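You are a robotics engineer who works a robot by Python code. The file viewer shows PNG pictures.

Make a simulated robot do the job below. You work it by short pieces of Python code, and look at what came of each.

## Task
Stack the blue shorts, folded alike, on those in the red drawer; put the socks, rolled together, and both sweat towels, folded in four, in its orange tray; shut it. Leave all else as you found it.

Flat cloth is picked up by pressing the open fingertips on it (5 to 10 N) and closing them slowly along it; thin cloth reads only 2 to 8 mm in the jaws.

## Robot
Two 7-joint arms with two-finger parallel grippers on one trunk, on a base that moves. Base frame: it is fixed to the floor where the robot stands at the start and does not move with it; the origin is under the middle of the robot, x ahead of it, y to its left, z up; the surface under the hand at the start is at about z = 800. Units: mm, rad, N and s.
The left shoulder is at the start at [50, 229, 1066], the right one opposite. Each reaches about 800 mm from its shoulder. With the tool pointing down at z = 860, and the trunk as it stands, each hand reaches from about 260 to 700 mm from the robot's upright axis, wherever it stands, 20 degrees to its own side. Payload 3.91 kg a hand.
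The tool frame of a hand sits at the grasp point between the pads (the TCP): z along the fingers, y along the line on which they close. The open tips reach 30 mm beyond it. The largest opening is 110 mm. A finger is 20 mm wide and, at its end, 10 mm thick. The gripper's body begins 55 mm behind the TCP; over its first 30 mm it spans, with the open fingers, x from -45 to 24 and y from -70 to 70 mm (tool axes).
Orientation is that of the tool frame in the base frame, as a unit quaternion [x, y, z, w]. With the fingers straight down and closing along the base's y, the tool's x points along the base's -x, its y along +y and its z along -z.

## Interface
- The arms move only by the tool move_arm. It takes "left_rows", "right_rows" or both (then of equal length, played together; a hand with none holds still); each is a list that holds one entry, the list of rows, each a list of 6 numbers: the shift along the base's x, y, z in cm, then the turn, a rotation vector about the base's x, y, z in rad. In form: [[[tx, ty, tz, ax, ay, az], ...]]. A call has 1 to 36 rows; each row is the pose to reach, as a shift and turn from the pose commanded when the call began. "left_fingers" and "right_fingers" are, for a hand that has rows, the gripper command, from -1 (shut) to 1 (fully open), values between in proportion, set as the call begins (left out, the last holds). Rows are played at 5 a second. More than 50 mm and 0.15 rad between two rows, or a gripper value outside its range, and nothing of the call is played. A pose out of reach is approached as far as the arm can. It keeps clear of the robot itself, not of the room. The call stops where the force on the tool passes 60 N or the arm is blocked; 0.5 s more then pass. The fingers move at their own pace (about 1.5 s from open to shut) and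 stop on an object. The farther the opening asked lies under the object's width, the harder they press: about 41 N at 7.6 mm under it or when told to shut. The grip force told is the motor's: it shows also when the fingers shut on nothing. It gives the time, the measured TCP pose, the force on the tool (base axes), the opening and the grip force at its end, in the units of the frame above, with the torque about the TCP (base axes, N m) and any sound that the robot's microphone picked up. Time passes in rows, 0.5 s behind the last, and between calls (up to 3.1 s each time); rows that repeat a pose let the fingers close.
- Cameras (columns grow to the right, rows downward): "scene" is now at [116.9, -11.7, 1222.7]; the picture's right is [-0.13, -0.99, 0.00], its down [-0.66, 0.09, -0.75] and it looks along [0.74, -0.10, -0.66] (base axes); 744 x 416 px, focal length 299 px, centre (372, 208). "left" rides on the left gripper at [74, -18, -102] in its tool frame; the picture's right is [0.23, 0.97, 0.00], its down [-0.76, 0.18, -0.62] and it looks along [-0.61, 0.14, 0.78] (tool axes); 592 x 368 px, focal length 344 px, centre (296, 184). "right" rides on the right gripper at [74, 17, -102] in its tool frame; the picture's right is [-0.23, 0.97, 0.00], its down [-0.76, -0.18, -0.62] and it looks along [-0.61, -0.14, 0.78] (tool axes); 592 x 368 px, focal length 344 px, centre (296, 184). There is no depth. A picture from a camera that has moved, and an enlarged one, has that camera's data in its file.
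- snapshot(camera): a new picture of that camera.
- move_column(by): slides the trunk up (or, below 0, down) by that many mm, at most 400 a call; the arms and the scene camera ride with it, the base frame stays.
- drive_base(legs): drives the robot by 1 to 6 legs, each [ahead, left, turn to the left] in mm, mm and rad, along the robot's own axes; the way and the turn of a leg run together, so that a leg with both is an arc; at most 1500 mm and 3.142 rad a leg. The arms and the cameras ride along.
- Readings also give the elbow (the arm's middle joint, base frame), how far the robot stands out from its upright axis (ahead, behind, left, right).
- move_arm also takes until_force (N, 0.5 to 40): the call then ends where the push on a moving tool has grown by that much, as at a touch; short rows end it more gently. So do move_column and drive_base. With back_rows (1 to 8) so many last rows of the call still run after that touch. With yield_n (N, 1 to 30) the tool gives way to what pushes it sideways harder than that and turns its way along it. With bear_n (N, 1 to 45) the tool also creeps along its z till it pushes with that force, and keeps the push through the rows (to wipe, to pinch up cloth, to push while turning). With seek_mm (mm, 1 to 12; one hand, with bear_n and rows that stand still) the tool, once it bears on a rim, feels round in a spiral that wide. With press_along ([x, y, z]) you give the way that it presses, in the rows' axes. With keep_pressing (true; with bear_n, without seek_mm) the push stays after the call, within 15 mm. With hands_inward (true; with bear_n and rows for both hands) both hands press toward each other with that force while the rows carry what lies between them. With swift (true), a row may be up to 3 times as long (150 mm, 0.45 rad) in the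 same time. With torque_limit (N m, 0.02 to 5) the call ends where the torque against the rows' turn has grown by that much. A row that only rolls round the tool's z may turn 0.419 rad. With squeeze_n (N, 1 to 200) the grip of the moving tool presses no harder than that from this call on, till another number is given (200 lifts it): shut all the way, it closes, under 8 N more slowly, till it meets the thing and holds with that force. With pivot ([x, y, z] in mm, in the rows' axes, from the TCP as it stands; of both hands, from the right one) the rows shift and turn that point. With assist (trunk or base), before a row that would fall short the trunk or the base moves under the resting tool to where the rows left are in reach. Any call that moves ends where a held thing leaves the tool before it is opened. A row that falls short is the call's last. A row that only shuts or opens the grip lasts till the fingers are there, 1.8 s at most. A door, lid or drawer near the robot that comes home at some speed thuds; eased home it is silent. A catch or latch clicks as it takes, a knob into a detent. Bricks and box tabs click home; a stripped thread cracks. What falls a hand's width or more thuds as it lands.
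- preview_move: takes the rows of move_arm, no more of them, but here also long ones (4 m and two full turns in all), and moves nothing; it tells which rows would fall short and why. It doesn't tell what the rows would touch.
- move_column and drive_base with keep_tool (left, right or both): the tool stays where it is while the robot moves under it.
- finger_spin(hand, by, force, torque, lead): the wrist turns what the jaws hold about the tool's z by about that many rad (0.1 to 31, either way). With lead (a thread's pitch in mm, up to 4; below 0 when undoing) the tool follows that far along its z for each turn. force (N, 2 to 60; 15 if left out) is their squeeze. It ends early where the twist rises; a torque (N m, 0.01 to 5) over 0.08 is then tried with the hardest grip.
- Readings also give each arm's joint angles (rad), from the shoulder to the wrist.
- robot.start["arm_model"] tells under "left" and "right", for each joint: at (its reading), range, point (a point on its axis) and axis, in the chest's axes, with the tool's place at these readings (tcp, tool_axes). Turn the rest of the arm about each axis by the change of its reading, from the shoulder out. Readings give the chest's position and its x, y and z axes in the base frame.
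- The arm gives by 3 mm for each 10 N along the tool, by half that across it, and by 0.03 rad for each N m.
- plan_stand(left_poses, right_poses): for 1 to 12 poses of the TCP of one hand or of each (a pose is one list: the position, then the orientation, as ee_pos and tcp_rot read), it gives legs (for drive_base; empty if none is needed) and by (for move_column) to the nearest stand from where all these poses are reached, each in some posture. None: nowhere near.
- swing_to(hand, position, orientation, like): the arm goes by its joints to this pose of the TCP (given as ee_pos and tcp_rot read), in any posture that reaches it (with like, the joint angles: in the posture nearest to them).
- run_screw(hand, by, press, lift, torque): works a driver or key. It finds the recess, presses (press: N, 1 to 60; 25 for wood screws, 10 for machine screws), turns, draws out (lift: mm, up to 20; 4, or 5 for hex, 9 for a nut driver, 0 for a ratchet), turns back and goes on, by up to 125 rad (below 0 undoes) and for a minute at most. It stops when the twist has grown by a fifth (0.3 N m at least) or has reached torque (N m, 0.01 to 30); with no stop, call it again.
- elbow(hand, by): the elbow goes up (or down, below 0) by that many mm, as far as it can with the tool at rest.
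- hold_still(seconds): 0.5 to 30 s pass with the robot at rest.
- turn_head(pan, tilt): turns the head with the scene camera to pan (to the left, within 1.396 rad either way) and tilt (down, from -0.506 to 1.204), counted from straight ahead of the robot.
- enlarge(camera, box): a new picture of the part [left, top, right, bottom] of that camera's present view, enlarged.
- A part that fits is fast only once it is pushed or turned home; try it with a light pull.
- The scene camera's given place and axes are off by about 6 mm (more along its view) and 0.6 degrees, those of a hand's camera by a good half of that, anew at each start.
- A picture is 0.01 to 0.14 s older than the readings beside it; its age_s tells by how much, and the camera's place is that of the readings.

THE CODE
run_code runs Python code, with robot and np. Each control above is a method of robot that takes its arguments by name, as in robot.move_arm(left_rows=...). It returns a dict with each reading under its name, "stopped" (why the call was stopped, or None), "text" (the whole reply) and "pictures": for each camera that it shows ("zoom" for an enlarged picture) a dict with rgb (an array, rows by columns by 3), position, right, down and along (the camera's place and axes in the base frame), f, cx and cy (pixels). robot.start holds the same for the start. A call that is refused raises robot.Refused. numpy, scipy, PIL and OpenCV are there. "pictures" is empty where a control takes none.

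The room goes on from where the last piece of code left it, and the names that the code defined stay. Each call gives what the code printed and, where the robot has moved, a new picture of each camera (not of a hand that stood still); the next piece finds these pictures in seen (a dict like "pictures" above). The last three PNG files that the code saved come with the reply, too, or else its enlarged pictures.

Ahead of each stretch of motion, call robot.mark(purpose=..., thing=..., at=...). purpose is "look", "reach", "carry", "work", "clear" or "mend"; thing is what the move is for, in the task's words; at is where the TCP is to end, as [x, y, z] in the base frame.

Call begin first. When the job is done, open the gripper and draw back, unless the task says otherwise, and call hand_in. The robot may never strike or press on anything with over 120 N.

Request:
begin()

```text
The code runs in /workdir/runs/start0.
clock: 0.0
left_ee_pos: [358.5, 217.3, 1069.8]
left_tcp_rot: [0.0, 1.0, 0.0, 0.001]
left_contact_force: [0.0, 0.0, 0.0]
left_wrist_torque: [0.0, 0.0, 0.0]
left_gripper_width: 110.0
left_grip_force: 0.1
left_joint angles: [2.346, 0.925, -1.831, 1.997, 2.136, -1.723, 1.054]
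left_elbow: [198.0, 465.0, 1203.9]
right_ee_pos: [404.8, -103.7, 975.0]
right_tcp_rot: [0.003, 1.0, -0.002, -0.001]
right_contact_force: [0.0, 0.0, 0.0]
right_wrist_torque: [0.0, 0.0, 0.0]
right_gripper_width: 110.0
right_grip_force: 0.0
right_joint angles: [1.672, 0.581, -1.368, 1.89, -1.405, 1.791, -1.799]
right_elbow: [318.1, -383.2, 1097.1]
trunk travel left (down, up): [-286.0, 217.0]
robot x, y, heading: [1.4, 2.7, -0.001]
stands out: [450.0, 300.0, 530.0, 440.0]
chest position: [-0.1, 0.0, 1065.8]
chest axes: [[1.0, 0.0, 0.0], [0.0, 1.0, 0.0], [0.0, 0.0, 1.0]]
head pan, tilt: [-0.133, 0.723]
at 0 s; pictures: scene, right, left
```

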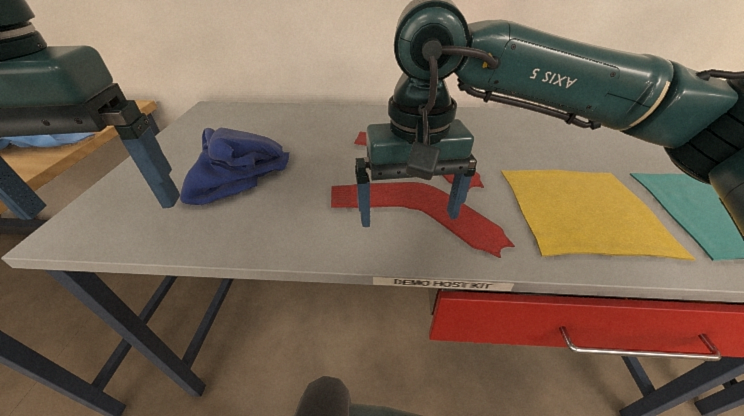

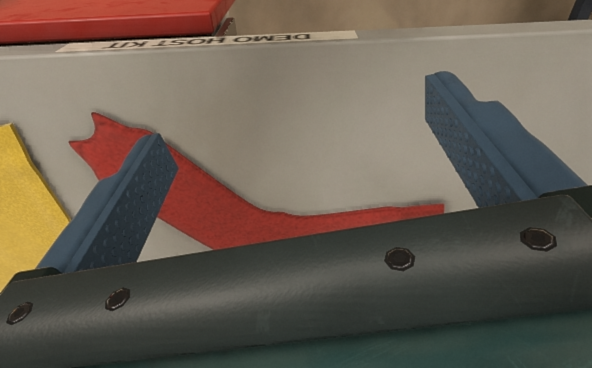

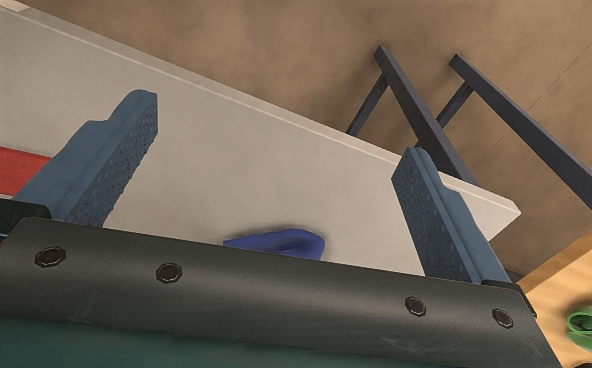

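```python
import numpy as np, json
from PIL import Image
print(robot.start.keys())
for k,v in robot.start.items():
    if k not in('pictures','text'): print(k, v)
for k,v in robot.start['pictures'].items():
    print(k, {a:(b if a!='rgb' else b.shape) for a,b in v.items()})
r=robot.enlarge(camera='scene', box=[150,90,330,230])
r=robot.enlarge(camera='scene', box=[310,110,550,280])
r=robot.enlarge(camera='scene', box=[0,60,220,260])
```

```text
dict_keys(['stopped', 'text', 'clock', 'left_ee_pos', 'left_tcp_rot', 'left_contact_force', 'left_wrist_torque', 'left_gripper_width', 'left_grip_force', 'left_joint angles', 'left_elbow', 'right_ee_pos', 'right_tcp_rot', 'right_contact_force', 'right_wrist_torque', 'right_gripper_width', 'right_grip_force', 'right_joint angles', 'right_elbow', 'trunk travel left (down, up)', 'robot x, y, heading', 'stands out', 'chest position', 'chest axes', 'head pan, tilt', 'pictures', 'arm_model'])
stopped None
clock 0.0
left_ee_pos [358.5, 217.3, 1069.8]
left_tcp_rot [0.0, 1.0, 0.0, 0.001]
left_contact_force [0.0, 0.0, 0.0]
left_wrist_torque [0.0, 0.0, 0.0]
left_gripper_width 110.0
left_grip_force 0.1
left_joint angles [2.346, 0.925, -1.831, 1.997, 2.136, -1.723, 1.054]
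left_elbow [198.0, 465.0, 1203.9]
right_ee_pos [404.8, -103.7, 975.0]
right_tcp_rot [0.003, 1.0, -0.002, -0.001]
right_contact_force [0.0, 0.0, 0.0]
right_wrist_torque [0.0, 0.0, 0.0]
right_gripper_width 110.0
right_grip_force 0.0
right_joint angles [1.672, 0.581, -1.368, 1.89, -1.405, 1.791, -1.799]
right_elbow [318.1, -383.2, 1097.1]
trunk travel left (down, up) [-286.0, 217.0]
robot x, y, heading [1.4, 2.7, -0.001]
stands out [450.0, 300.0, 530.0, 440.0]
chest position [-0.1, 0.0, 1065.8]
chest axes [[1.0, 0.0, 0.0], [0.0, 1.0, 0.0], [0.0, 0.0, 1.0]]
head pan, tilt [-0.133, 0.723]
arm_model {'left': {'at': [2.34607, 0.92572, -1.82998, 1.99701, 2.13611, -1.72264, 1.0547], 'range': [[-1.15192, 2.96706], [-0.40143, 2.56563], [-2.56563, 2.56563], [0.03491, 2.51327], [-2.86234, 2.86234], [-2.00713, 2.00713], [-3.00197, 3.00197]], 'point': [[50.0, 164.6, 0.0], [50.0, 229.0, 0.0], [89.9, 303.3, 39.1], [197.7, 465.1, 137.6], [258.5, 392.3, 162.8], [358.0, 216.9, 193.7], [358.1, 217.0, 138.7]], 'axis': [[0.0, -1.0, 0.0], [-0.6999, 0.0, 0.7142], [-0.4294, -0.799, -0.4209], [0.5303, 0.1541, -0.8337], [-0.488, 0.8596, -0.1515], [-0.8695, -0.494, -0.0019], [-0.0018, -0.0006, 1.0]], 'slides': [False, False, False, False, False, False, False], 'tcp': [358.4, 217.1, 3.7], 'tool_axes': [[-1.0, -0.0005, -0.0018], [-0.0005, 1.0, 0.0006], [0.0018, 0.0006, -1.0]]}, 'right': {'at': [1.67203, 0.58119, -1.36781, 1.89106, -1.40482, 1.79123, -1.79943], 'range': [[-1.15192, 2.96706], [-0.40143, 2.56563], [-2.56563, 2.56563], [0.03491, 2.51327], [-2.86234, 2.86234], [-2.00713, 2.00713], [-3.00197, 3.00197]], 'point': [[50.0, -164.6, 0.0], [50.0, -229.0, 0.0], [127.3, -280.1, 7.9], [318.1, -382.8, 31.3], [358.9, -296.9, 55.2], [405.1, -103.1, 99.1], [405.0, -103.3, 44.1]], 'axis': [[0.0, -1.0, 0.0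], [0.1011, 0.0, -0.9949], [0.8315, -0.549, 0.0845], [-0.2091, -0.1685, 0.9633], [0.2267, 0.9499, 0.2153], [-0.9727, 0.2319, 0.0009], [-0.0016, -0.0031, -1.0]], 'slides': [False, False, False, False, False, False, False], 'tcp': [404.8, -103.7, -90.9], 'tool_axes': [[-1.0, 0.0055, 0.0016], [0.0055, 1.0, -0.0031], [-0.0016, -0.0031, -1.0]]}}
scene {'position': array([ 116.9,  -11.7, 1222.7]), 'right': array([-0.1327, -0.9912,  0.    ]), 'down': array([-0.6554,  0.0877, -0.7502]), 'along': array([ 0.7435, -0.0995, -0.6612]), 'f': 299.2, 'cx': 372.0, 'cy': 208.0, 'age_s': 0.05, 'rgb': (416, 744, 3)}
right {'position': array([ 330.9,  -86.2, 1077.4]), 'right': array([ 0.234 ,  0.9723, -0.0039]), 'down': array([ 0.7612, -0.1807,  0.6228]), 'along': array([ 0.6049, -0.1486, -0.7823]), 'f': 344.4, 'cx': 296.0, 'cy': 184.0, 'age_s': 0.043, 'rgb': (368, 592, 3)}
left {'position': array([ 284.4,  201. , 1171.1]), 'right': array([-2.264e-01,  9.740e-01, -5.000e-04]), 'down': array([0.7604, 0.177 , 0.6249]), 'along': array([ 0.6087,  0.1411, -0.7807]), 'f': 344.4, 'cx': 296.0, 'cy': 184.0, 'age_s': 0.048, 'rgb': (368, 592, 3)}
at 0 s; pictures: 002_zoom.png, 003_zoom.png, 004_zoom.png
```

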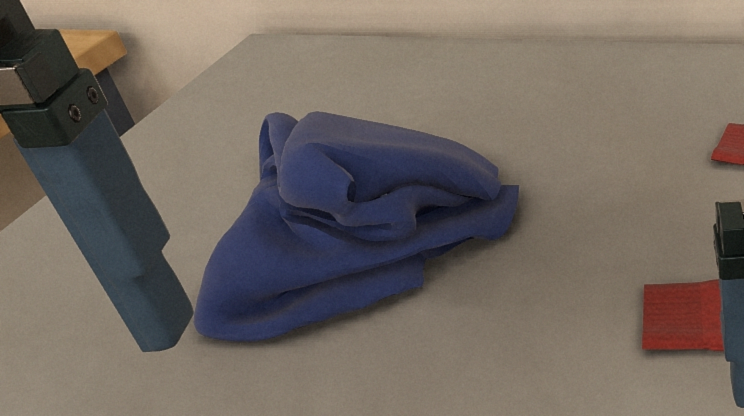

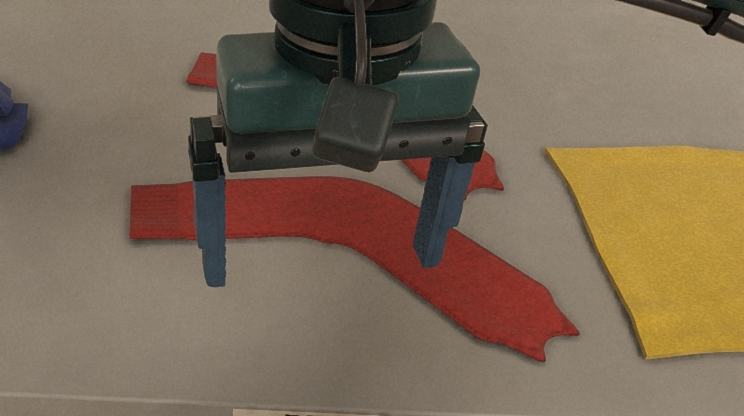

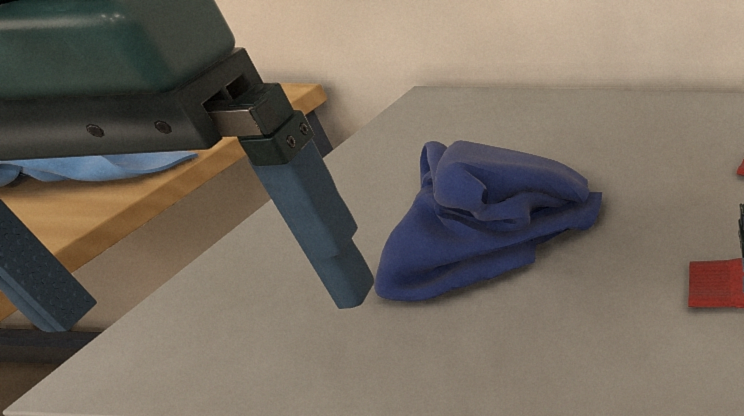

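```python
import cv2
def save(p,name): Image.fromarray(p['rgb']).save(name)
def cam(p): return {a:b for a,b in p.items() if a!='rgb'}
P={}
P['s0']=robot.start['pictures']['scene']
robot.mark(purpose='look',thing='blue shorts',at=[358.5,217.3,1069.8])
r=robot.turn_head(pan=0.9,tilt=0.6); P['sL']=r['pictures'].get('scene') or robot.snapshot(camera='scene')['pictures']['scene']; save(P['sL'],'a.png')
robot.mark(purpose='look',thing='red drawer and sweat towels',at=[404.8,-103.7,975])
r=robot.turn_head(pan=-0.75,tilt=0.75); P['sR']=r['pictures'].get('scene') or robot.snapshot(camera='scene')['pictures']['scene']; save(P['sR'],'b.png')
print(r['text'])
print(cam(P['sL']),cam(P['sR']))
```

```text
clock: 3.8
left_ee_pos: [358.5, 217.3, 1069.8]
left_tcp_rot: [0.0, 1.0, 0.0, 0.001]
left_contact_force: [-0.1, 0.2, 0.0]
left_wrist_torque: [-0.03, -0.01, 0.0]
left_gripper_width: 110.0
left_grip_force: 0.0
left_joint angles: [2.346, 0.925, -1.829, 1.997, 2.136, -1.723, 1.054]
left_elbow: [198.0, 465.0, 1203.9]
right_ee_pos: [404.8, -103.7, 975.0]
right_tcp_rot: [0.003, 1.0, -0.002, -0.001]
right_contact_force: [-0.1, 0.0, 0.1]
right_wrist_torque: [0.01, -0.01, -0.01]
right_gripper_width: 110.0
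right_grip_force: 0.1
right_joint angles: [1.672, 0.581, -1.368, 1.89, -1.405, 1.791, -1.799]
right_elbow: [318.1, -383.2, 1097.1]
trunk travel left (down, up): [-286.0, 217.0]
robot x, y, heading: [1.4, 2.7, -0.001]
stands out: [450.0, 300.0, 530.0, 440.0]
chest position: [-0.1, 0.0, 1065.8]
chest axes: [[1.0, 0.0, 0.0], [0.0, 1.0, 0.0], [0.0, 0.0, 1.0]]
head pan, tilt: [-0.749, 0.75]
{'position': array([  87.3,   73. , 1233.7]), 'right': array([ 0.7827, -0.6223,  0.    ]), 'down': array([-0.3524, -0.4432, -0.8242]), 'along': array([ 0.513 ,  0.6452, -0.5662]), 'f': 299.2, 'cx': 372.0, 'cy': 208.0, 'age_s': 0.044} {'position': array([  93.1,  -59.3, 1220.2]), 'right': array([-0.6813, -0.732 ,  0.    ]), 'down': array([-0.4996,  0.465 , -0.7309]), 'along': array([ 0.535 , -0.4979, -0.6825]), 'f': 299.2, 'cx': 372.0, 'cy': 208.0, 'age_s': 0.048}
at 4 s; pictures: scene, a.png, b.png
```

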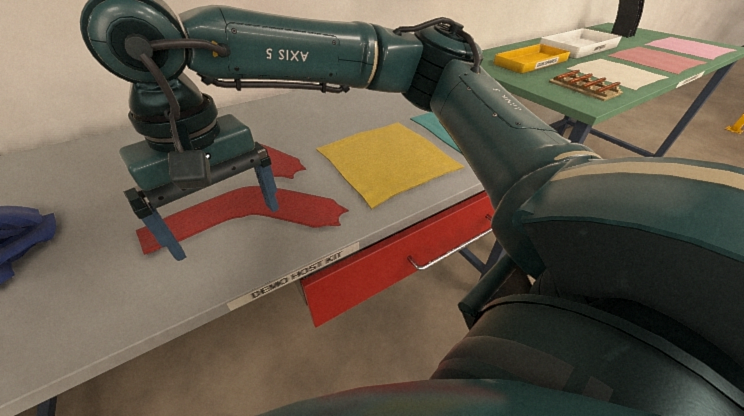

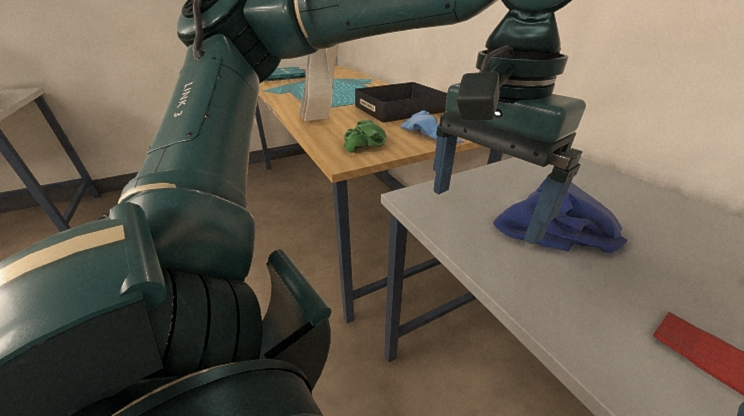

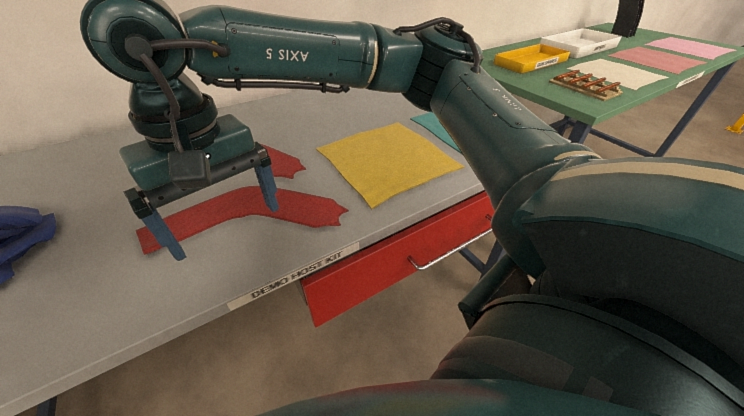

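```python
def ray(p,u,v):
    d=np.array(p['along'])+np.array(p['right'])*(u-p['cx'])/p['f']+np.array(p['down'])*(v-p['cy'])/p['f']
    return np.array(p['position'],float),d/np.linalg.norm(d)
def onz(p,u,v,z=800):
    o,d=ray(p,u,v); return o+d*(z-o[2])/d[2]
def proj(p,X):
    d=np.array(X,float)-np.array(p['position']); w=d@p['along']
    return np.array([p['cx']+p['f']*(d@p['right'])/w,p['cy']+p['f']*(d@p['down'])/w])
def tri(*obs):
    A=np.zeros((3,3));b=np.zeros(3)
    for p,u,v in obs:
        o,d=ray(p,u,v);M=np.eye(3)-np.outer(d,d);A+=M;b+=M@o
    X=np.linalg.solve(A,b)
    return X,[np.round(proj(p,X)-[u,v],1) for p,u,v in obs]
np.set_printoptions(precision=1,suppress=True)
s0=P['s0']
for n,(u,v) in dict(tabFL=(2,259),tabF=(372,277),tabFR=(743,292),tabBL=(199,101),tabB=(380,105),tabBR=(560,108),y1=(502,170),y2=(612,172),y3=(695,259),y4=(542,255),t1=(631,173),t4=(712,259),s1=(331,186),s2=(331,207),s3=(514,246),s4=(500,257),sh1=(181,203),sh2=(289,153),sh3=(205,130)).items():
    print(n,onz(s0,u,v))
print(tri((s0,542,255),(P['sR'],372,208)))
print(tri((s0,502,170),(P['sR'],316,149)))
print(tri((s0,430,339),(P['sR'],315,327)))
print(tri((s0,574,349),(P['sR'],420,268)))
R0=robot.start['pictures']['right']
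print(tri((s0,514,246),(R0,69,142)),tri((s0,500,257),(R0,93,112)),tri((s0,331,207),(R0,443,204)),tri((s0,542,255),(R0,11,124)))
def topview(p,x0,x1,y0,y1,z=800,s=1.0,name='top.png',grid=50):
    # picture: up = +x, left = +y
    H=int((x1-x0)*s);W=int((y1-y0)*s)
    xs=x1-(np.arange(H)+.5)/s; ys=y1-(np.arange(W)+.5)/s
    X,Y=np.meshgrid(xs,ys,indexing='ij')
    D=np.stack([X,Y,np.full_like(X,z)],-1)-np.array(p['position'])
    w=D@np.array(p['along'])
    u=p['cx']+p['f']*(D@np.array(p['right']))/w; v=p['cy']+p['f']*(D@np.array(p['down']))/w
    u[w<=0]=-1
    im=cv2.remap(p['rgb'],(u-.5).astype('f4'),(v-.5).astype('f4'),cv2.INTER_CUBIC).copy()
    if grid:
        ov=im.copy()
        for x in range(int(np.ceil(x0/grid))*grid,int(x1)+1,grid):
            r=int((x1-x)*s); cv2.line(ov,(0,r),(W,r),(255,255,255),1)
        for y in range(int(np.ceil(y0/grid))*grid,int(y1)+1,grid):
            c=int((y1-y)*s); cv2.line(ov,(c,0),(c,H),(255,255,255),1)
        im=cv2.addWeighted(ov,.3,im,.7,0)
        for x in range(int(np.ceil(x0/grid))*grid,int(x1)+1,grid):
            r=int((x1-x)*s); cv2.putText(im,str(x),(2,r-2),0,.36,(0,0,0),1,cv2.LINE_AA)
        for y in range(int(np.ceil(y0/grid))*grid,int(y1)+1,grid):
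            c=int((y1-y)*s); cv2.putText(im,str(y),(c+1,H-3),0,.36,(0,0,0),1,cv2.LINE_AA)
    if name: Image.fromarray(im).save(name)
    return im
topview(s0,300,1100,-1000,700,s=0.9,grid=100)
```

```text
tabFL [543.2 599.6 800. ]
tabF [417.1 -51.9 800. ]
tabFR [ 308.4 -643.9  800. ]
tabBL [1251.5  464.1  800. ]
tabB [1129.8 -175.6  800. ]
tabBR [1022.3 -785.7  800. ]
y1 [ 691.3 -416.   800. ]
y2 [ 646.9 -681.8  800. ]
y3 [ 378.6 -630.2  800. ]
y4 [ 423.5 -363.8  800. ]
t1 [ 636.8 -725.1  800. ]
t4 [ 374.6 -660.4  800. ]
s1 [681.8   9.1 800. ]
s2 [607.1  11.4 800. ]
s3 [ 450.6 -323.9  800. ]
s4 [ 429.3 -286.2  800. ]
sh1 [663.7 334.8 800. ]
sh2 [844.5 117.  800. ]
sh3 [1014.2  379.5  800. ]
(array([ 437.6, -379.9,  780.7]), [array([0., 0.]), array([-0.,  0.])])
(array([ 680.6, -408.6,  806.2]), [array([-0.1,  0.6]), array([-0.1, -0.5])])
(array([ 378.5, -165.4,  623.1]), [array([ 0.1, -0.3]), array([0. , 0.3])])
(array([ 290.9, -377.2,  714. ]), [array([ 0.2, -0.6]), array([0.1, 0.5])])
(array([ 436. , -311.5,  821.8]), [array([ 1.2, -1.3]), array([ 2.7, -2.6])]) (array([ 417.3, -277.3,  818.6]), [array([ 1.3, -1. ]), array([ 2.8, -2. ])]) (array([618.2,  12. , 790.5]), [array([-0., -0.]), array([ 0., -0.])]) (array([ 410. , -348.9,  821.3]), [array([ 1., -1.]), array([ 2.1, -2.1])])
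at 4 s; pictures: top.png
```

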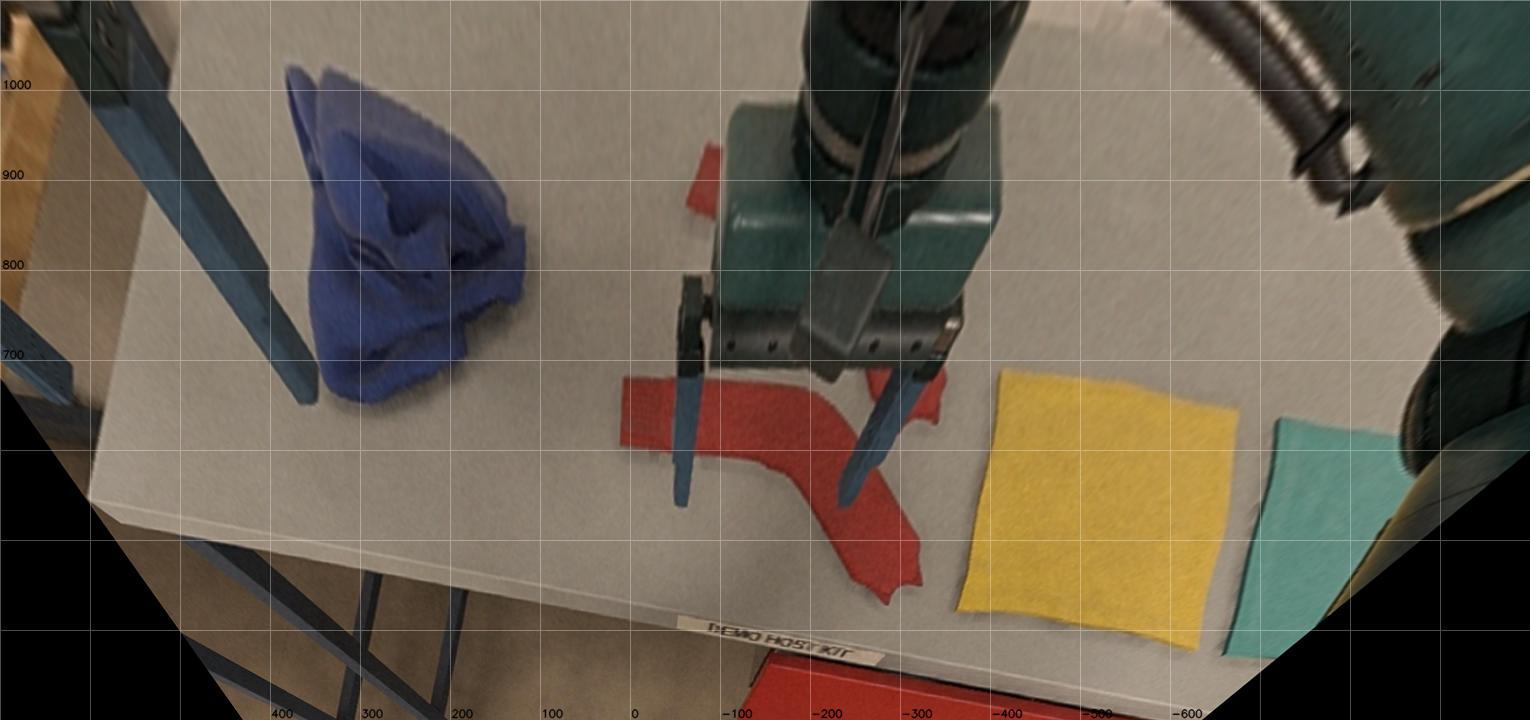

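```python
robot.mark(purpose='look',thing='room under the table',at=[404.8,-103.7,975])
r=robot.turn_head(pan=-0.19,tilt=1.15); P['sD']=r['pictures'].get('scene') or robot.snapshot(camera='scene')['pictures']['scene']
print(cam(P['sD']))
```

```text
{'position': array([  90.2,  -11.6, 1190.1]), 'right': array([-0.2, -1. ,  0. ]), 'down': array([-0.9,  0.2, -0.4]), 'along': array([ 0.4, -0.1, -0.9]), 'f': 299.2, 'cx': 372.0, 'cy': 208.0, 'age_s': 0.021}
at 5 s; pictures: scene
```

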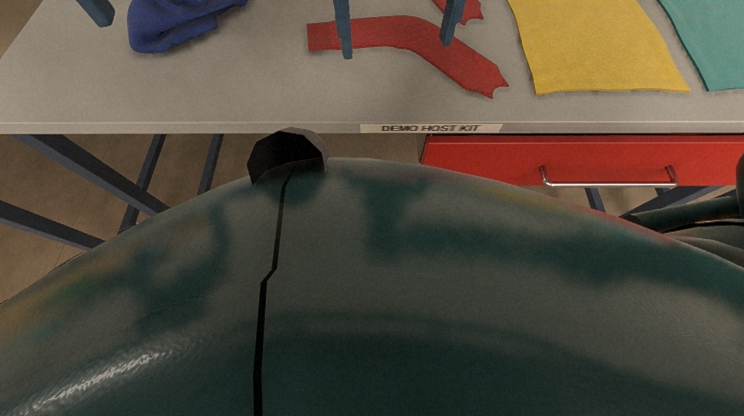

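```python
sD=P['sD']
r=robot.enlarge(camera='scene', box=[420,30,560,110])
r=robot.enlarge(camera='scene', box=[290,5,430,85])
r=robot.enlarge(camera='scene', box=[410,110,744,210]); P['zD']=r['pictures']['zoom']
np.set_printoptions(precision=3,suppress=True)
print(cam(P['zD']))
for u in (10,200,400,600,735):
    col=sD['rgb'][112:140,u-3:u+4].mean((1,2)); print(u,np.round(col))
```

```text
{'position': array([  90.2,  -11.6, 1190.1]), 'right': array([-0.188, -0.982,  0.   ]), 'down': array([-0.896,  0.172, -0.409]), 'along': array([ 0.402, -0.077, -0.913]), 'f': 666.5, 'cx': -84.6, 'cy': 314.9, 'age_s': 0.021}
10 [141. 142. 142. 144. 142. 141. 141. 141. 140. 138. 157. 157. 142. 142.
 142. 143. 144. 143. 143. 144. 148. 136.  71.  62.  66.  65.  65.  64.]
200 [124. 123. 123. 123. 122. 122. 123. 122. 121. 129. 142. 134. 124. 124.
 125. 126. 128. 128. 127. 130. 132.  92.  59.  59.  59.  58.  56.  58.]
400 [101. 102. 102. 102. 100. 103. 102. 100. 100. 105. 105.  99. 130. 123.
  81.  82.  76.  78.  76. 137. 122.  68.  64.  67.  67.  65.  68.  69.]
600 [138. 137. 136. 136. 136. 136. 134. 134. 137. 161. 145. 122. 124. 121.
 123. 119. 118. 118. 116. 125. 113.  41.   9.  29.  61.  64.  62.  66.]
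735 [153. 151. 153. 153. 153. 153. 152. 150. 160. 183. 171. 150. 150. 148.
 149. 141. 140. 136. 137. 144. 105.  33.  11.  47.  71.  73.  71.  74.]
at 5 s; pictures: 013_zoom.png, 014_zoom.png, 015_zoom.png
```

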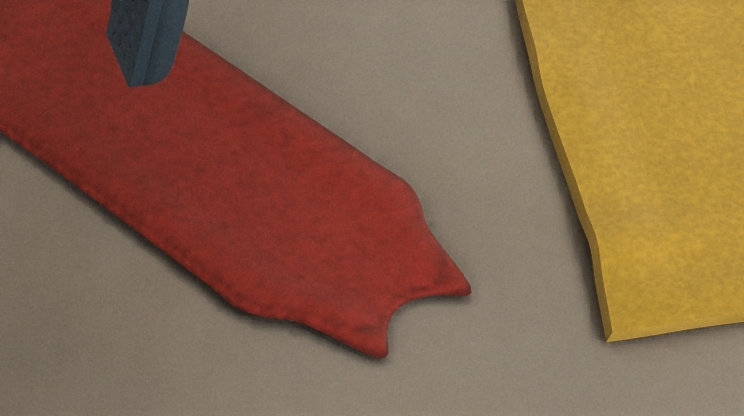

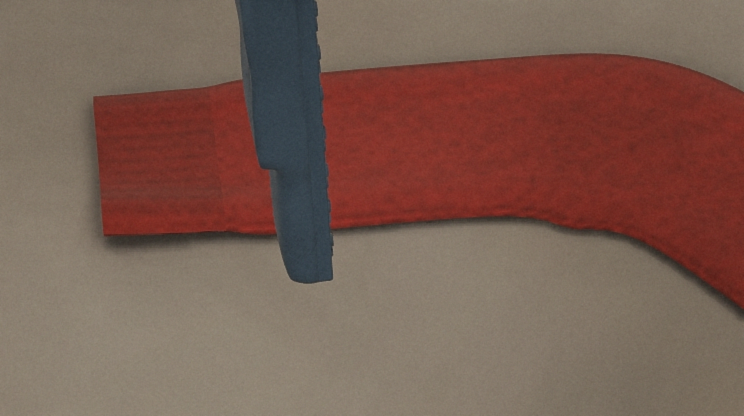

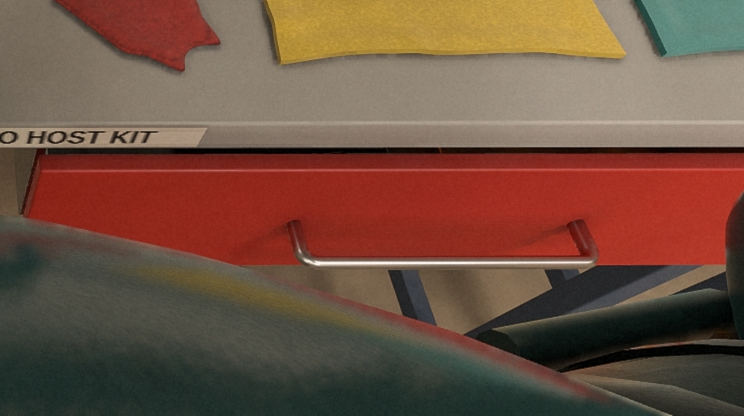

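```python
from scipy.spatial.transform import Rotation as Rot, Slerp
from scipy.interpolate import PchipInterpolator
np.set_printoptions(precision=1,suppress=True)
E=np.array([onz(sD,u,v,799) for u,v in [(10,122.9),(200,122.5),(600,121.9),(735,121.6)]])
k=np.polyfit(E[:,1],E[:,0],1); TH=-np.arctan(k[0]); print(E,k,TH)
O=np.array([k[1],0,0.]); RT=Rot.from_euler('z',TH)
def T2W(p): return O+RT.apply(np.array(p,float))
def W2T(p): return RT.inv().apply(np.array(p,float)-O)
def onT(p,u,v,z=800): return W2T(onz(p,u,v,z))
print('robot',W2T([1.4,2.7,0]))
for n,(u,v) in dict(tabFL=(2,259),tabBL=(199,101),tabB=(380,105),y1=(502,170),y2=(612,172),y3=(695,259),y4=(542,255),t1=(631,173),t4=(712,259),s1=(331,186),s2=(331,207),s3=(514,246),s4=(500,257),sh1=(181,203),sh2=(289,153)).items():
    print(n,onT(s0,u,v,803))
zD=P['zD']
for a,b in [((574,349),(305,261)),((719,357),(594,260)),((563,329),(294,223)),((703,336),(576,222)),((430,339),(24,218))]:
    X,e=tri((s0,*a),(zD,*b)); print(W2T(X),e)
X,e=tri((P['sR'],420,268),(zD,305,261),(s0,574,349)); print(W2T(X),e)
X,e=tri((P['sR'],410,258),(zD,294,223),(s0,563,329)); print(W2T(X),e)
X,e=tri((P['sR'],301,281),(zD,41,170),(s0,440,296)); print(W2T(X),e)
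R0=Rot.from_quat([0,1,0,0])
def ori(yaw=0,tilt=0,roll=0,pre=0):
    # table frame. yaw about z; tilt>0: fingers lean toward the hand's own 'ahead'; roll>0: fingers lean to its left; pre: spin about the fingers
    return Rot.from_euler('z',yaw,degrees=True)*Rot.from_euler('y',-tilt,degrees=True)*Rot.from_euler('x',roll,degrees=True)*Rot.from_euler('z',pre,degrees=True)*R0
S={}
def upd(r):
    for k_,v in r.items():
        if k_ not in('pictures','text'): S[k_]=v
    return r
upd(r if 'left_ee_pos' in r else robot.start)
def cur(h): return W2T(S[h+'_ee_pos']), RT.inv()*Rot.from_quat(S[h+'_tcp_rot'])
def tipat(h):
    p,R=cur(h); return p+R.apply([0,0,30])
def tcp(tip,R): return np.array(tip,float)-R.apply([0,0,30])
def rep(r=None,hands=('left','right')):
    if r is not None: print('t',r['clock'],'stopped:',r['stopped'],[l for l in r['text'].split('\n') if any(w in l.lower() for w in('sound','short','heard','note','slip','bump'))])
    for h in hands:
        p,R=cur(h)
        print(' ',h,'tcp',p,'tip',tipat(h),'z',np.round(R.apply([0,0,1]),2).tolist(),'y',np.round(R.apply([0,1,0]),2).tolist(),'F',RT.inv().apply(S[h+'_contact_force']),'w',S[h+'_gripper_width'],'g',S[h+'_grip_force'],'q',S[h+'_joint angles'])
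def robT():
    x,y,hd=S['robot x, y, heading']; return W2T([x,y,0])[:2],hd-TH
def dense(h,wps,start=None,smooth=True,N=40):
    p0,Q0=start or cur(h)
    ps=np.array([p0]+[w[0] for w in wps],float); Rs=Rot.concatenate([Q0]+[w[1] for w in wps])
    return ps,Rs
def mkrows(paths,step=40,astep=0.12,hold=0,smooth=True,starts=None,n=None):
    # paths: {hand:[(tcp,R),...]} with equally many way points; timing shared
    D={h:dense(h,w,(starts or {}).get(h)) for h,w in paths.items()}
    m=len(next(iter(paths.values())))
    st=np.broadcast_to(np.array(step,float),(m,))
    dt=np.zeros(m)
    for ps,Rs in D.values():
        dt=np.maximum(dt,np.maximum(np.linalg.norm(np.diff(ps,axis=0),axis=1)/st,(Rs[1:]*Rs[:-1].inv()).magnitude()/astep))
    dt=np.maximum(dt,1e-3); t=np.r_[0,np.cumsum(dt)]
    nn=n or max(1,int(np.ceil(t[-1]-1e-6)))
    while True:
        ts=np.linspace(0,t[-1],nn+1); ts[-1]=t[-1]
        out={};ok=True
        for h,(ps,Rs) in D.items():
            pp=PchipInterpolator(t,ps,axis=0)(ts) if (smooth and m>1) else np.stack([np.interp(ts,t,ps[:,i]) for i in range(3)],1)
            RR=Slerp(t,Rs)(ts)
            if np.linalg.norm(np.diff(pp,axis=0),axis=1).max()>49 or (RR[1:]*RR[:-1].inv()).magnitude().max()>0.147: ok=False
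            out[h]=(pp,RR)
        if ok: break
        nn+=1
    return out
def torows(pp,RR,i0,i1,hold=0):
    rows=[list(np.r_[RT.apply(pp[i]-pp[i0])/10,RT.apply((RR[i]*RR[i0].inv()).as_rotvec())]) for i in range(i0+1,i1+1)]
    rows=[[float(x) for x in r_] for r_ in rows]
    return rows+[rows[-1]]*hold
def fw(w): return float(np.clip(w/55-1,-1,1))
def prev(paths,**kw):
    out=mkrows(paths,**kw); n=len(next(iter(out.values()))[0])-1
    idx=np.unique(np.linspace(0,n,min(n,36)+1).round().astype(int))
    a={h+'_rows':[torows(pp[idx],RR[idx],0,len(idx)-1)] for h,(pp,RR) in out.items()}
    r=robot.preview_move(**a); print(n,'rows:',r['text']); return r
def go(paths,w=None,step=40,astep=0.12,hold=0,smooth=True,n=None,quiet=False,starts=None,**kw):
    out=mkrows(paths,step,astep,smooth=smooth,n=n,starts=starts); n=len(next(iter(out.values()))[0])-1
    i=0
    while i<n:
        j=n if n-i+hold<=36 else i+min(24,(n-i+1)//2)
        while j>i+1 and max((RR[i:j+1]*RR[i].inv()).magnitude().max() for pp,RR in out.values())>2.95: j-=1
        a={h+'_rows':[torows(pp,RR,i,j,hold if j==n else 0)] for h,(pp,RR) in out.items()}
        if w and i==0:
            for h,x in w.items(): a[h+'_fingers']=fw(x)
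        r=upd(robot.move_arm(**a,**kw)); i=j
        if r['stopped']: break
    if not quiet: rep(r,tuple(paths))
    return r
def mark(purpose,thing,atT): robot.mark(purpose=purpose,thing=thing,at=[float(x) for x in T2W(atT)])
def snap(c='scene'): return robot.snapshot(camera=c)['pictures'][c]
def zoomT(a0,a1,b0,b1,z=803,c='scene',base=None):
    p=base or snap(c)
    uv=np.array([proj(p,T2W([a,b,z])) for a in(a0,a1) for b in(b0,b1)])
    H,W=p['rgb'].shape[:2]
    box=[int(max(0,uv[:,0].min()-2)),int(max(0,uv[:,1].min()-2)),int(min(W,uv[:,0].max()+3)),int(min(H,uv[:,1].max()+3))]
    return robot.enlarge(camera=c,box=box)['pictures']['zoom']
def top(p,a0,a1,b0,b1,z=803,s=2.0,name='top.png',grid=50):
    q=dict(p); q['position']=W2T(p['position'])
    for k_ in('right','down','along'): q[k_]=RT.inv().apply(p[k_])
    return topview(q,a0,a1,b0,b1,z,s,name,grid)
def look(a0,a1,b0,b1,z=803,s=2.0,name='top.png',raw='raw.png',grid=50):
    p=zoomT(a0,a1,b0,b1,z)
    if raw: save(p,raw)
    top(p,a0,a1,b0,b1,z,s,name,grid); return p
rep()
```

```text
[[ 524.6  510.1  799. ]
 [ 466.7  203.8  799. ]
 [ 344.  -442.1  799. ]
 [ 302.8 -660.5  799. ]] [  0.2 428. ] -0.18736255042574942
robot [-419.6  -76.8    0. ]
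tabFL [ -0.6 605.8 803. ]
tabBL [715.4 604.5 803. ]
tabB [715.  -41.9 803. ]
y1 [ 331.7 -357.6  803. ]
y2 [ 337.6 -625.1  803. ]
y3 [  66.3 -624.4  803. ]
y4 [  60.8 -356.2  803. ]
t1 [ 335.7 -669.2  803. ]
t4 [  67.9 -654.6  803. ]
s1 [243.8  55.4 803. ]
s2 [170.5  43.8 803. ]
s3 [  79.9 -312.3  803. ]
s4 [  52.1 -279.5  803. ]
sh1 [165.9 369.8 803. ]
sh2 [382.6 190.7 803. ]
[ -44.2 -423.2  668.4] [array([-0.8, -0.1]), array([1.7, 0.1])]
[ -51.5 -662.1  682.9] [array([0.4, 0.1]), array([-0.6, -0.1])]
[ -18.4 -406.6  690.5] [array([-0.,  0.]), array([0.1, 0. ])]
[ -18.8 -652.4  691.9] [array([-0.1,  0. ]), array([0.3, 0. ])]
[-164.6 -121.8  930.2] [array([2.6, 0.4]), array([-5.5, -0.3])]
[ -50.5 -413.4  683.5] [array([0.7, 0.9]), array([ 1.5, -1.9]), array([-1.1, -0.5])]
[ -13.9 -412.   682.4] [array([-0.2, -0.1]), array([0.3, 0.6]), array([ 0.1, -0. ])]
[   3.8 -175.9  748. ] [array([2.2, 3.8]), array([-1.1, -7.8]), array([ 0.2, -0.9])]
  left tcp [-108.7  200.6 1069.8] tip [-108.7  200.6 1039.8] z [0.0, 0.0, -1.0] y [-0.19, 0.98, -0.0] F [0. 0. 0.] w 110.0 g 0.1 q [2.346, 0.925, -1.831, 1.997, 2.136, -1.723, 1.054]
  right tcp [  -3.4 -106.2  975. ] tip [  -3.5 -106.3  945. ] z [-0.0, -0.0, -1.0] y [-0.18, 0.98, -0.0] F [0. 0. 0.] w 110.0 g 0.0 q [1.672, 0.581, -1.368, 1.89, -1.405, 1.791, -1.799]
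at 5 s; pictures: none, as the robot has not moved
```

```python
print('FL leg foot',onT(P['sL'],391,360,0), onT(s0,196,394,0), onT(s0,186,365,0))
print('right things',onT(s0,650,394,0),onT(s0,700,412,0))
def pose(pT,R): return [float(x) for x in np.r_[T2W(pT),(RT*R).as_quat()]]
R=ori()
print(robot.plan_stand(left_poses=[pose([325,-388,830],R),pose([50,-400,840],ori(tilt=45))],right_poses=[pose([325,-594,830],R),pose([50,-580,840],ori(tilt=45))]))
```

```text
FL leg foot [ 35.1 566.1   0. ] [ 29.1 587.5   0. ] [124.1 675.5   0. ]
right things [  118.4 -1055.6     0. ] [   70.2 -1193.9     0. ]
{'stopped': None, 'text': 'legs: None\nby: None', 'legs': None, 'by': None, 'pictures': {}}
at 5 s; pictures: scene
```

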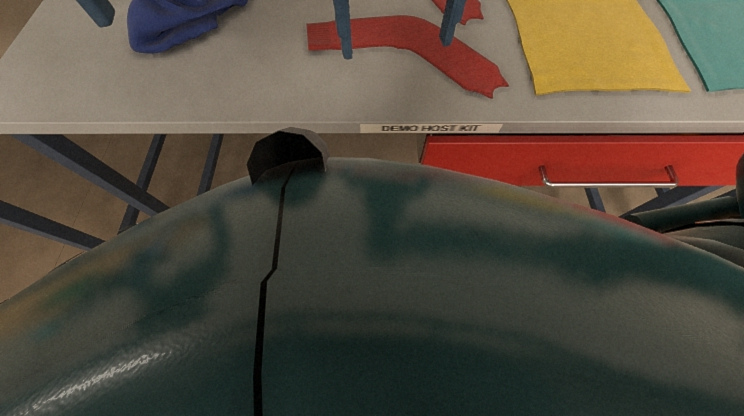

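```python
def legs_end(legs):
    x,y,hd=S['robot x, y, heading']
    for a,l,t in legs:
        s=np.sinc(t/2/np.pi); c=hd+t/2
        x+=s*(a*np.cos(c)-l*np.sin(c)); y+=s*(a*np.sin(c)+l*np.cos(c)); hd+=t
    return W2T([x,y,0])[:2],round(hd-TH,3)
def ps(**k):
    r=robot.plan_stand(**k); return (legs_end(r['legs']),r['by']) if r['legs'] is not None else None
for a in (200,260,290,325,360,400,450):
    print(a,'both',ps(left_poses=[pose([a,-388,830],R)],right_poses=[pose([a,-594,830],R)]),'| right',ps(right_poses=[pose([a,-594,830],R)]),'| left at shorts',ps(left_poses=[pose([a,250,830],R)]))
```

```text
200 both ((array([-290.3, -357.7]), np.float64(-0.076)), 0.0) | right ((array([-318.1, -210.3]), np.float64(0.186)), 0.0) | left at shorts ((array([-272.2,  -49. ]), np.float64(0.186)), 0.0)
260 both ((array([-216.6, -343.8]), np.float64(-0.076)), -100.0) | right ((array([-244.4, -196.4]), np.float64(0.186)), 0.0) | left at shorts ((array([-212.4,   38.6]), np.float64(0.186)), 0.0)
290 both ((array([-202.7, -417.5]), np.float64(-0.076)), -200.0) | right ((array([-244.4, -196.4]), np.float64(0.186)), 0.0) | left at shorts ((array([-198.5,  -35.1]), np.float64(-0.076)), 0.0)
325 both ((array([-202.7, -417.5]), np.float64(-0.076)), -200.0) | right ((array([-230.5, -270.1]), np.float64(0.186)), -100.0) | left at shorts ((array([-198.5,  -35.1]), np.float64(-0.076)), 0.0)
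360 both ((array([-202.7, -417.5]), np.float64(-0.076)), -200.0) | right ((array([-230.5, -270.1]), np.float64(0.448)), -200.0) | left at shorts ((array([-198.5,  -35.1]), np.float64(-0.076)), 0.0)
400 both None | right ((array([-230.5, -270.1]), np.float64(0.71)), -200.0) | left at shorts ((array([-198.5,  -35.1]), np.float64(-0.338)), 0.0)
450 both None | right ((array([-276.4, -431.4]), np.float64(1.233)), -100.0) | left at shorts ((array([-212.4,   38.6]), np.float64(-0.861)), 0.0)
at 5 s; pictures: scene
```

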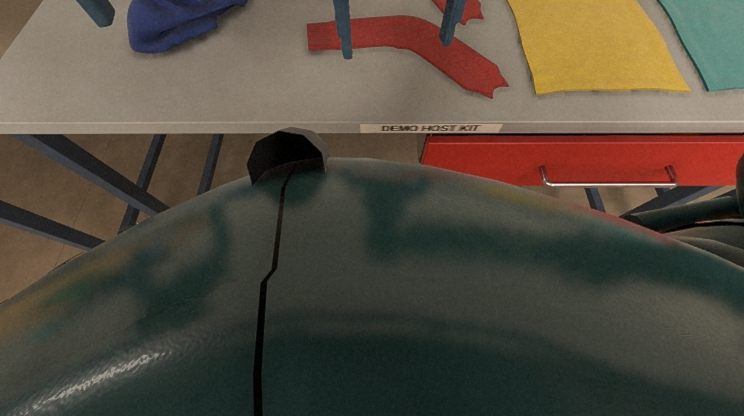

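```python
from scipy.optimize import least_squares
AM=robot.start['arm_model']
def fk(h,q,full=False):
    m=AM[h]; Rr=np.eye(3); t=np.zeros(3); pts=[]
    for i in range(7):
        p=np.array(m['point'][i]); ax=np.array(m['axis'][i]); ax=ax/np.linalg.norm(ax)
        pts.append(Rr@p+t)
        Ri=Rot.from_rotvec(ax*(q[i]-m['at'][i])).as_matrix()
        t=Rr@(p-Ri@p)+t; Rr=Rr@Ri
    P_=Rr@np.array(m['tcp'])+t; Q=Rr@np.array(m['tool_axes']).T
    return (P_,Q,np.array(pts)) if full else (P_,Q)
def ik(h,pT,R,stand,q0,marg=0.05):
    # stand=(a,b,heading,chest z)
    Rz=Rot.from_euler('z',-stand[2]); pc=Rz.apply(np.array(pT,float)-[stand[0],stand[1],stand[3]]); Rc=(Rz*R).as_matrix()
    rg=np.array(AM[h]['range']); lo=rg[:,0]+marg; hi=rg[:,1]-marg
    q0=np.clip(q0,lo+1e-4,hi-1e-4)
    def f(q):
        p,Q=fk(h,q); return np.r_[(p-pc)/100,Rot.from_matrix(Q@Rc.T).as_rotvec()*2,0.01*(q-q0)]
    s=least_squares(f,q0,bounds=(lo,hi)); e=f(s.x)
    return s.x,np.linalg.norm(e[:3])*100,np.linalg.norm(e[3:6])/2
def standnow():
    p,hd=robT(); return (p[0],p[1],hd,S['chest position'][2])
def ikpath(h,wps,stand=None,q0=None,sub=3):
    stand=stand or standnow(); q=np.array(q0 if q0 is not None else S[h+'_joint angles']); last=None
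    for p,R in wps:
        if last is not None:
            sl=Slerp([0,1],Rot.concatenate([last[1],R]))
            for s_ in np.arange(1,sub)/sub: q,_,_=ik(h,np.array(last[0])*(1-s_)+np.array(p)*s_,sl(s_),stand,q)
        q,ep,er=ik(h,p,R,stand,q); last=(p,R)
        el=fk(h,q,True)[2][3]; el=Rot.from_euler('z',stand[2]).apply(el)+[stand[0],stand[1],stand[3]]
        print(h,np.round(p),'err %.1f %.3f'%(ep,er),np.round(q,2).tolist(),'elbow',np.round(el))
    return q
st=(-280,-491,0,1066)
for h,b in(('left',-390),('right',-592)):
    ikpath(h,[([150,b,950],ori()),([325,b,830],ori()),([200,b,960],ori(tilt=25)),([40,b,840],ori(tilt=45))],st)
```

```text
left [ 150 -390  950] err 0.0 0.000 [2.04, 0.53, -1.91, 1.81, 1.94, -1.4, 1.18] elbow [  21. -122. 1185.]
left [ 325 -390  830] err 0.0 0.000 [1.65, 0.16, -1.96, 0.86, 1.88, -1.34, 0.64] elbow [  78. -229. 1082.]
left [ 200 -390  960] err 0.0 0.000 [2.09, 0.55, -1.96, 1.94, 1.51, -1.23, 1.39] elbow [  12. -116. 1195.]
left [  40 -390  840] err 22.8 0.079 [1.55, 0.36, -2.01, 2.46, 0.61, -1.82, 2.19] elbow [  66. -168. 1050.]
right [ 150 -592  950] err 0.0 0.000 [1.63, 0.56, -1.41, 1.81, -1.47, 1.75, -1.87] elbow [  43. -867. 1085.]
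right [ 325 -592  830] err 0.0 0.000 [1.47, 0.2, -1.53, 0.86, -1.66, 1.52, -2.48] elbow [  77. -761. 1036.]
right [ 200 -592  960] err 0.0 0.000 [1.66, 0.6, -1.45, 1.94, -1.87, 1.6, -1.82] elbow [  36. -878. 1092.]
right [  40 -592  840] err 22.8 0.079 [1.54, 0.37, -2.01, 2.46, -2.53, 1.82, -0.96] elbow [  66. -814. 1050.]
at 5 s; pictures: none, as the robot has not moved
```

```python
def drive_to(a,b,hd=0.0,**kw):
    p,h0=robT(); d=np.array([a,b])-p; t=hd-h0; c=h0+t/2; s=np.sinc(t/2/np.pi)
    leg=[float((d[0]*np.cos(c)+d[1]*np.sin(c))/s),float((-d[0]*np.sin(c)+d[1]*np.cos(c))/s),float(t)]
    r=upd(robot.drive_base(legs=[leg],**kw)); print('leg',np.round(leg,2),'->',robT(),r['stopped'],r['stands out']); return r
mark('reach','yellow sweat towel',[110,-590,1010])
upd(robot.turn_head(pan=0.0,tilt=0.72))
r=drive_to(-295,-491,0)
print(r['text'])
r=upd(robot.move_column(by=34)); rep(r)
```

```text
leg [  85.6 -424.6   -0.2] -> (array([-295.5, -492.4]), np.float64(0.005362550425749429)) None [450.0, 300.0, 530.0, 440.0]
clock: 10.7
left_ee_pos: [438.4, -281.4, 1069.5]
left_tcp_rot: [0.091, 0.996, 0.001, 0.001]
left_contact_force: [0.1, -0.1, 0.0]
left_wrist_torque: [0.0, 0.0, -0.01]
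left_gripper_width: 110.0
left_grip_force: 0.1
left_joint angles: [2.346, 0.925, -1.831, 1.997, 2.136, -1.723, 1.054]
left_elbow: [325.1, -8.0, 1204.0]
right_ee_pos: [425.9, -605.2, 974.8]
right_tcp_rot: [0.094, 0.996, -0.001, -0.001]
right_contact_force: [0.1, 0.0, 0.1]
right_wrist_torque: [-0.01, 0.02, 0.01]
right_gripper_width: 110.0
right_grip_force: 0.1
right_joint angles: [1.672, 0.581, -1.368, 1.892, -1.405, 1.791, -1.799]
right_elbow: [289.3, -864.0, 1097.0]
trunk travel left (down, up): [-286.0, 217.0]
robot x, y, heading: [45.9, -428.7, -0.182]
stands out: [450.0, 300.0, 530.0, 440.0]
chest position: [46.7, -429.6, 1066.1]
chest axes: [[0.9833, -0.1817, -0.0004], [0.1817, 0.9833, 0.0003], [0.0004, -0.0004, 1.0]]
head pan, tilt: [0.002, 0.721]
t 11.7 stopped: None []
  left tcp [  62.1 -273.9 1103.4] tip [  62.1 -273.9 1073.4] z [0.0, 0.0, -1.0] y [-0.01, 1.0, 0.0] F [0.1 0.3 0. ] w 110.0 g 0.1 q [2.347, 0.927, -1.833, 1.997, 2.136, -1.723, 1.054]
  right tcp [ 110.4 -594.8 1009. ] tip [ 110.3 -595.   979. ] z [-0.0, -0.0, -1.0] y [0.0, 1.0, -0.0] F [ 0.2 -0.1  0.2] w 110.0 g 0.1 q [1.672, 0.581, -1.367, 1.89, -1.405, 1.792, -1.799]
at 12 s; pictures: scene, right, left
```

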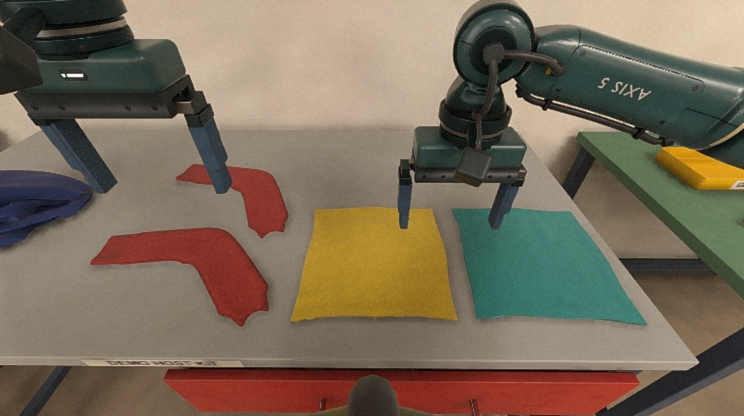

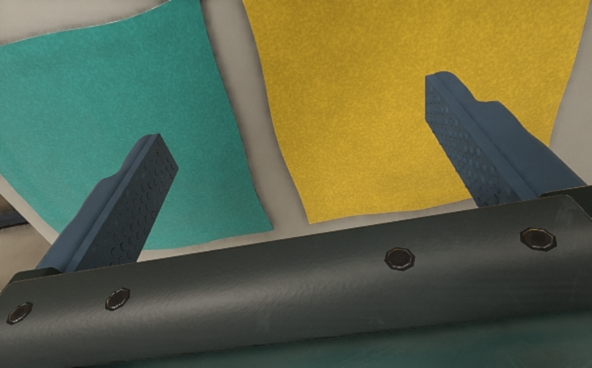

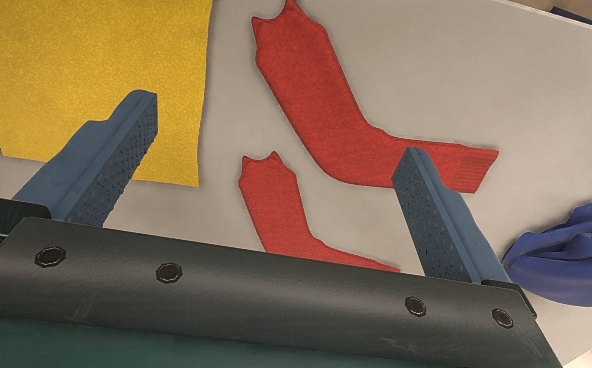

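```python
P['s1']=seen['scene'];P['r1']=seen['right'];P['l1']=seen['left']
p=look(-20,400,-1000,-300,s=1.6); P['z1']=p
s1=P['s1']
for n,o in dict(farL=[(s1,315,210),(P['l1'],199,186),(s0,502,170)],farR=[(s1,433,209),(P['r1'],308,223),(s0,612,172)],tealFL=[(s1,453,209),(P['r1'],273,229),(s0,631,173)],cuff=[(s1,90,264),(P['l1'],499,151),(s0,331,207)]).items():
    X,e=tri(*o); print(n,W2T(X),e,[onT(*x,803)[:2] for x in o])
top(s1,-50,750,-1100,300,s=1.0,name='top2.png',grid=100)
```

```text
farL [ 337.  -358.2  800.5] [array([ 0.1, -0.7]), array([-0.5, -1.8]), array([-0.6, -0.4])] [array([ 331.8, -359. ]), array([ 338.2, -356.8]), array([ 331.7, -357.6])]
farR [ 346.8 -633.6  795.7] [array([ 1.1, -0.4]), array([ 1.9, -0.3]), array([-0. ,  0.4])] [array([ 337. , -628.6]), array([ 339.5, -634.8]), array([ 337.6, -625.1])]
tealFL [ 347.9 -680.7  794.6] [array([ 1.2, -0.3]), array([ 1.9, -0.6]), array([-0. ,  0.2])] [array([ 337.3, -674.4]), array([ 339.9, -680.5]), array([ 335.7, -669.2])]
cuff [178.   46.4 799.3] [array([1. , 0.1]), array([ 0.4, -1.5]), array([-0.5, -1.1])] [array([175.4,  44.2]), array([178.6,  44.3]), array([170.5,  43.8])]
at 12 s; pictures: raw.png, top.png, top2.png
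```

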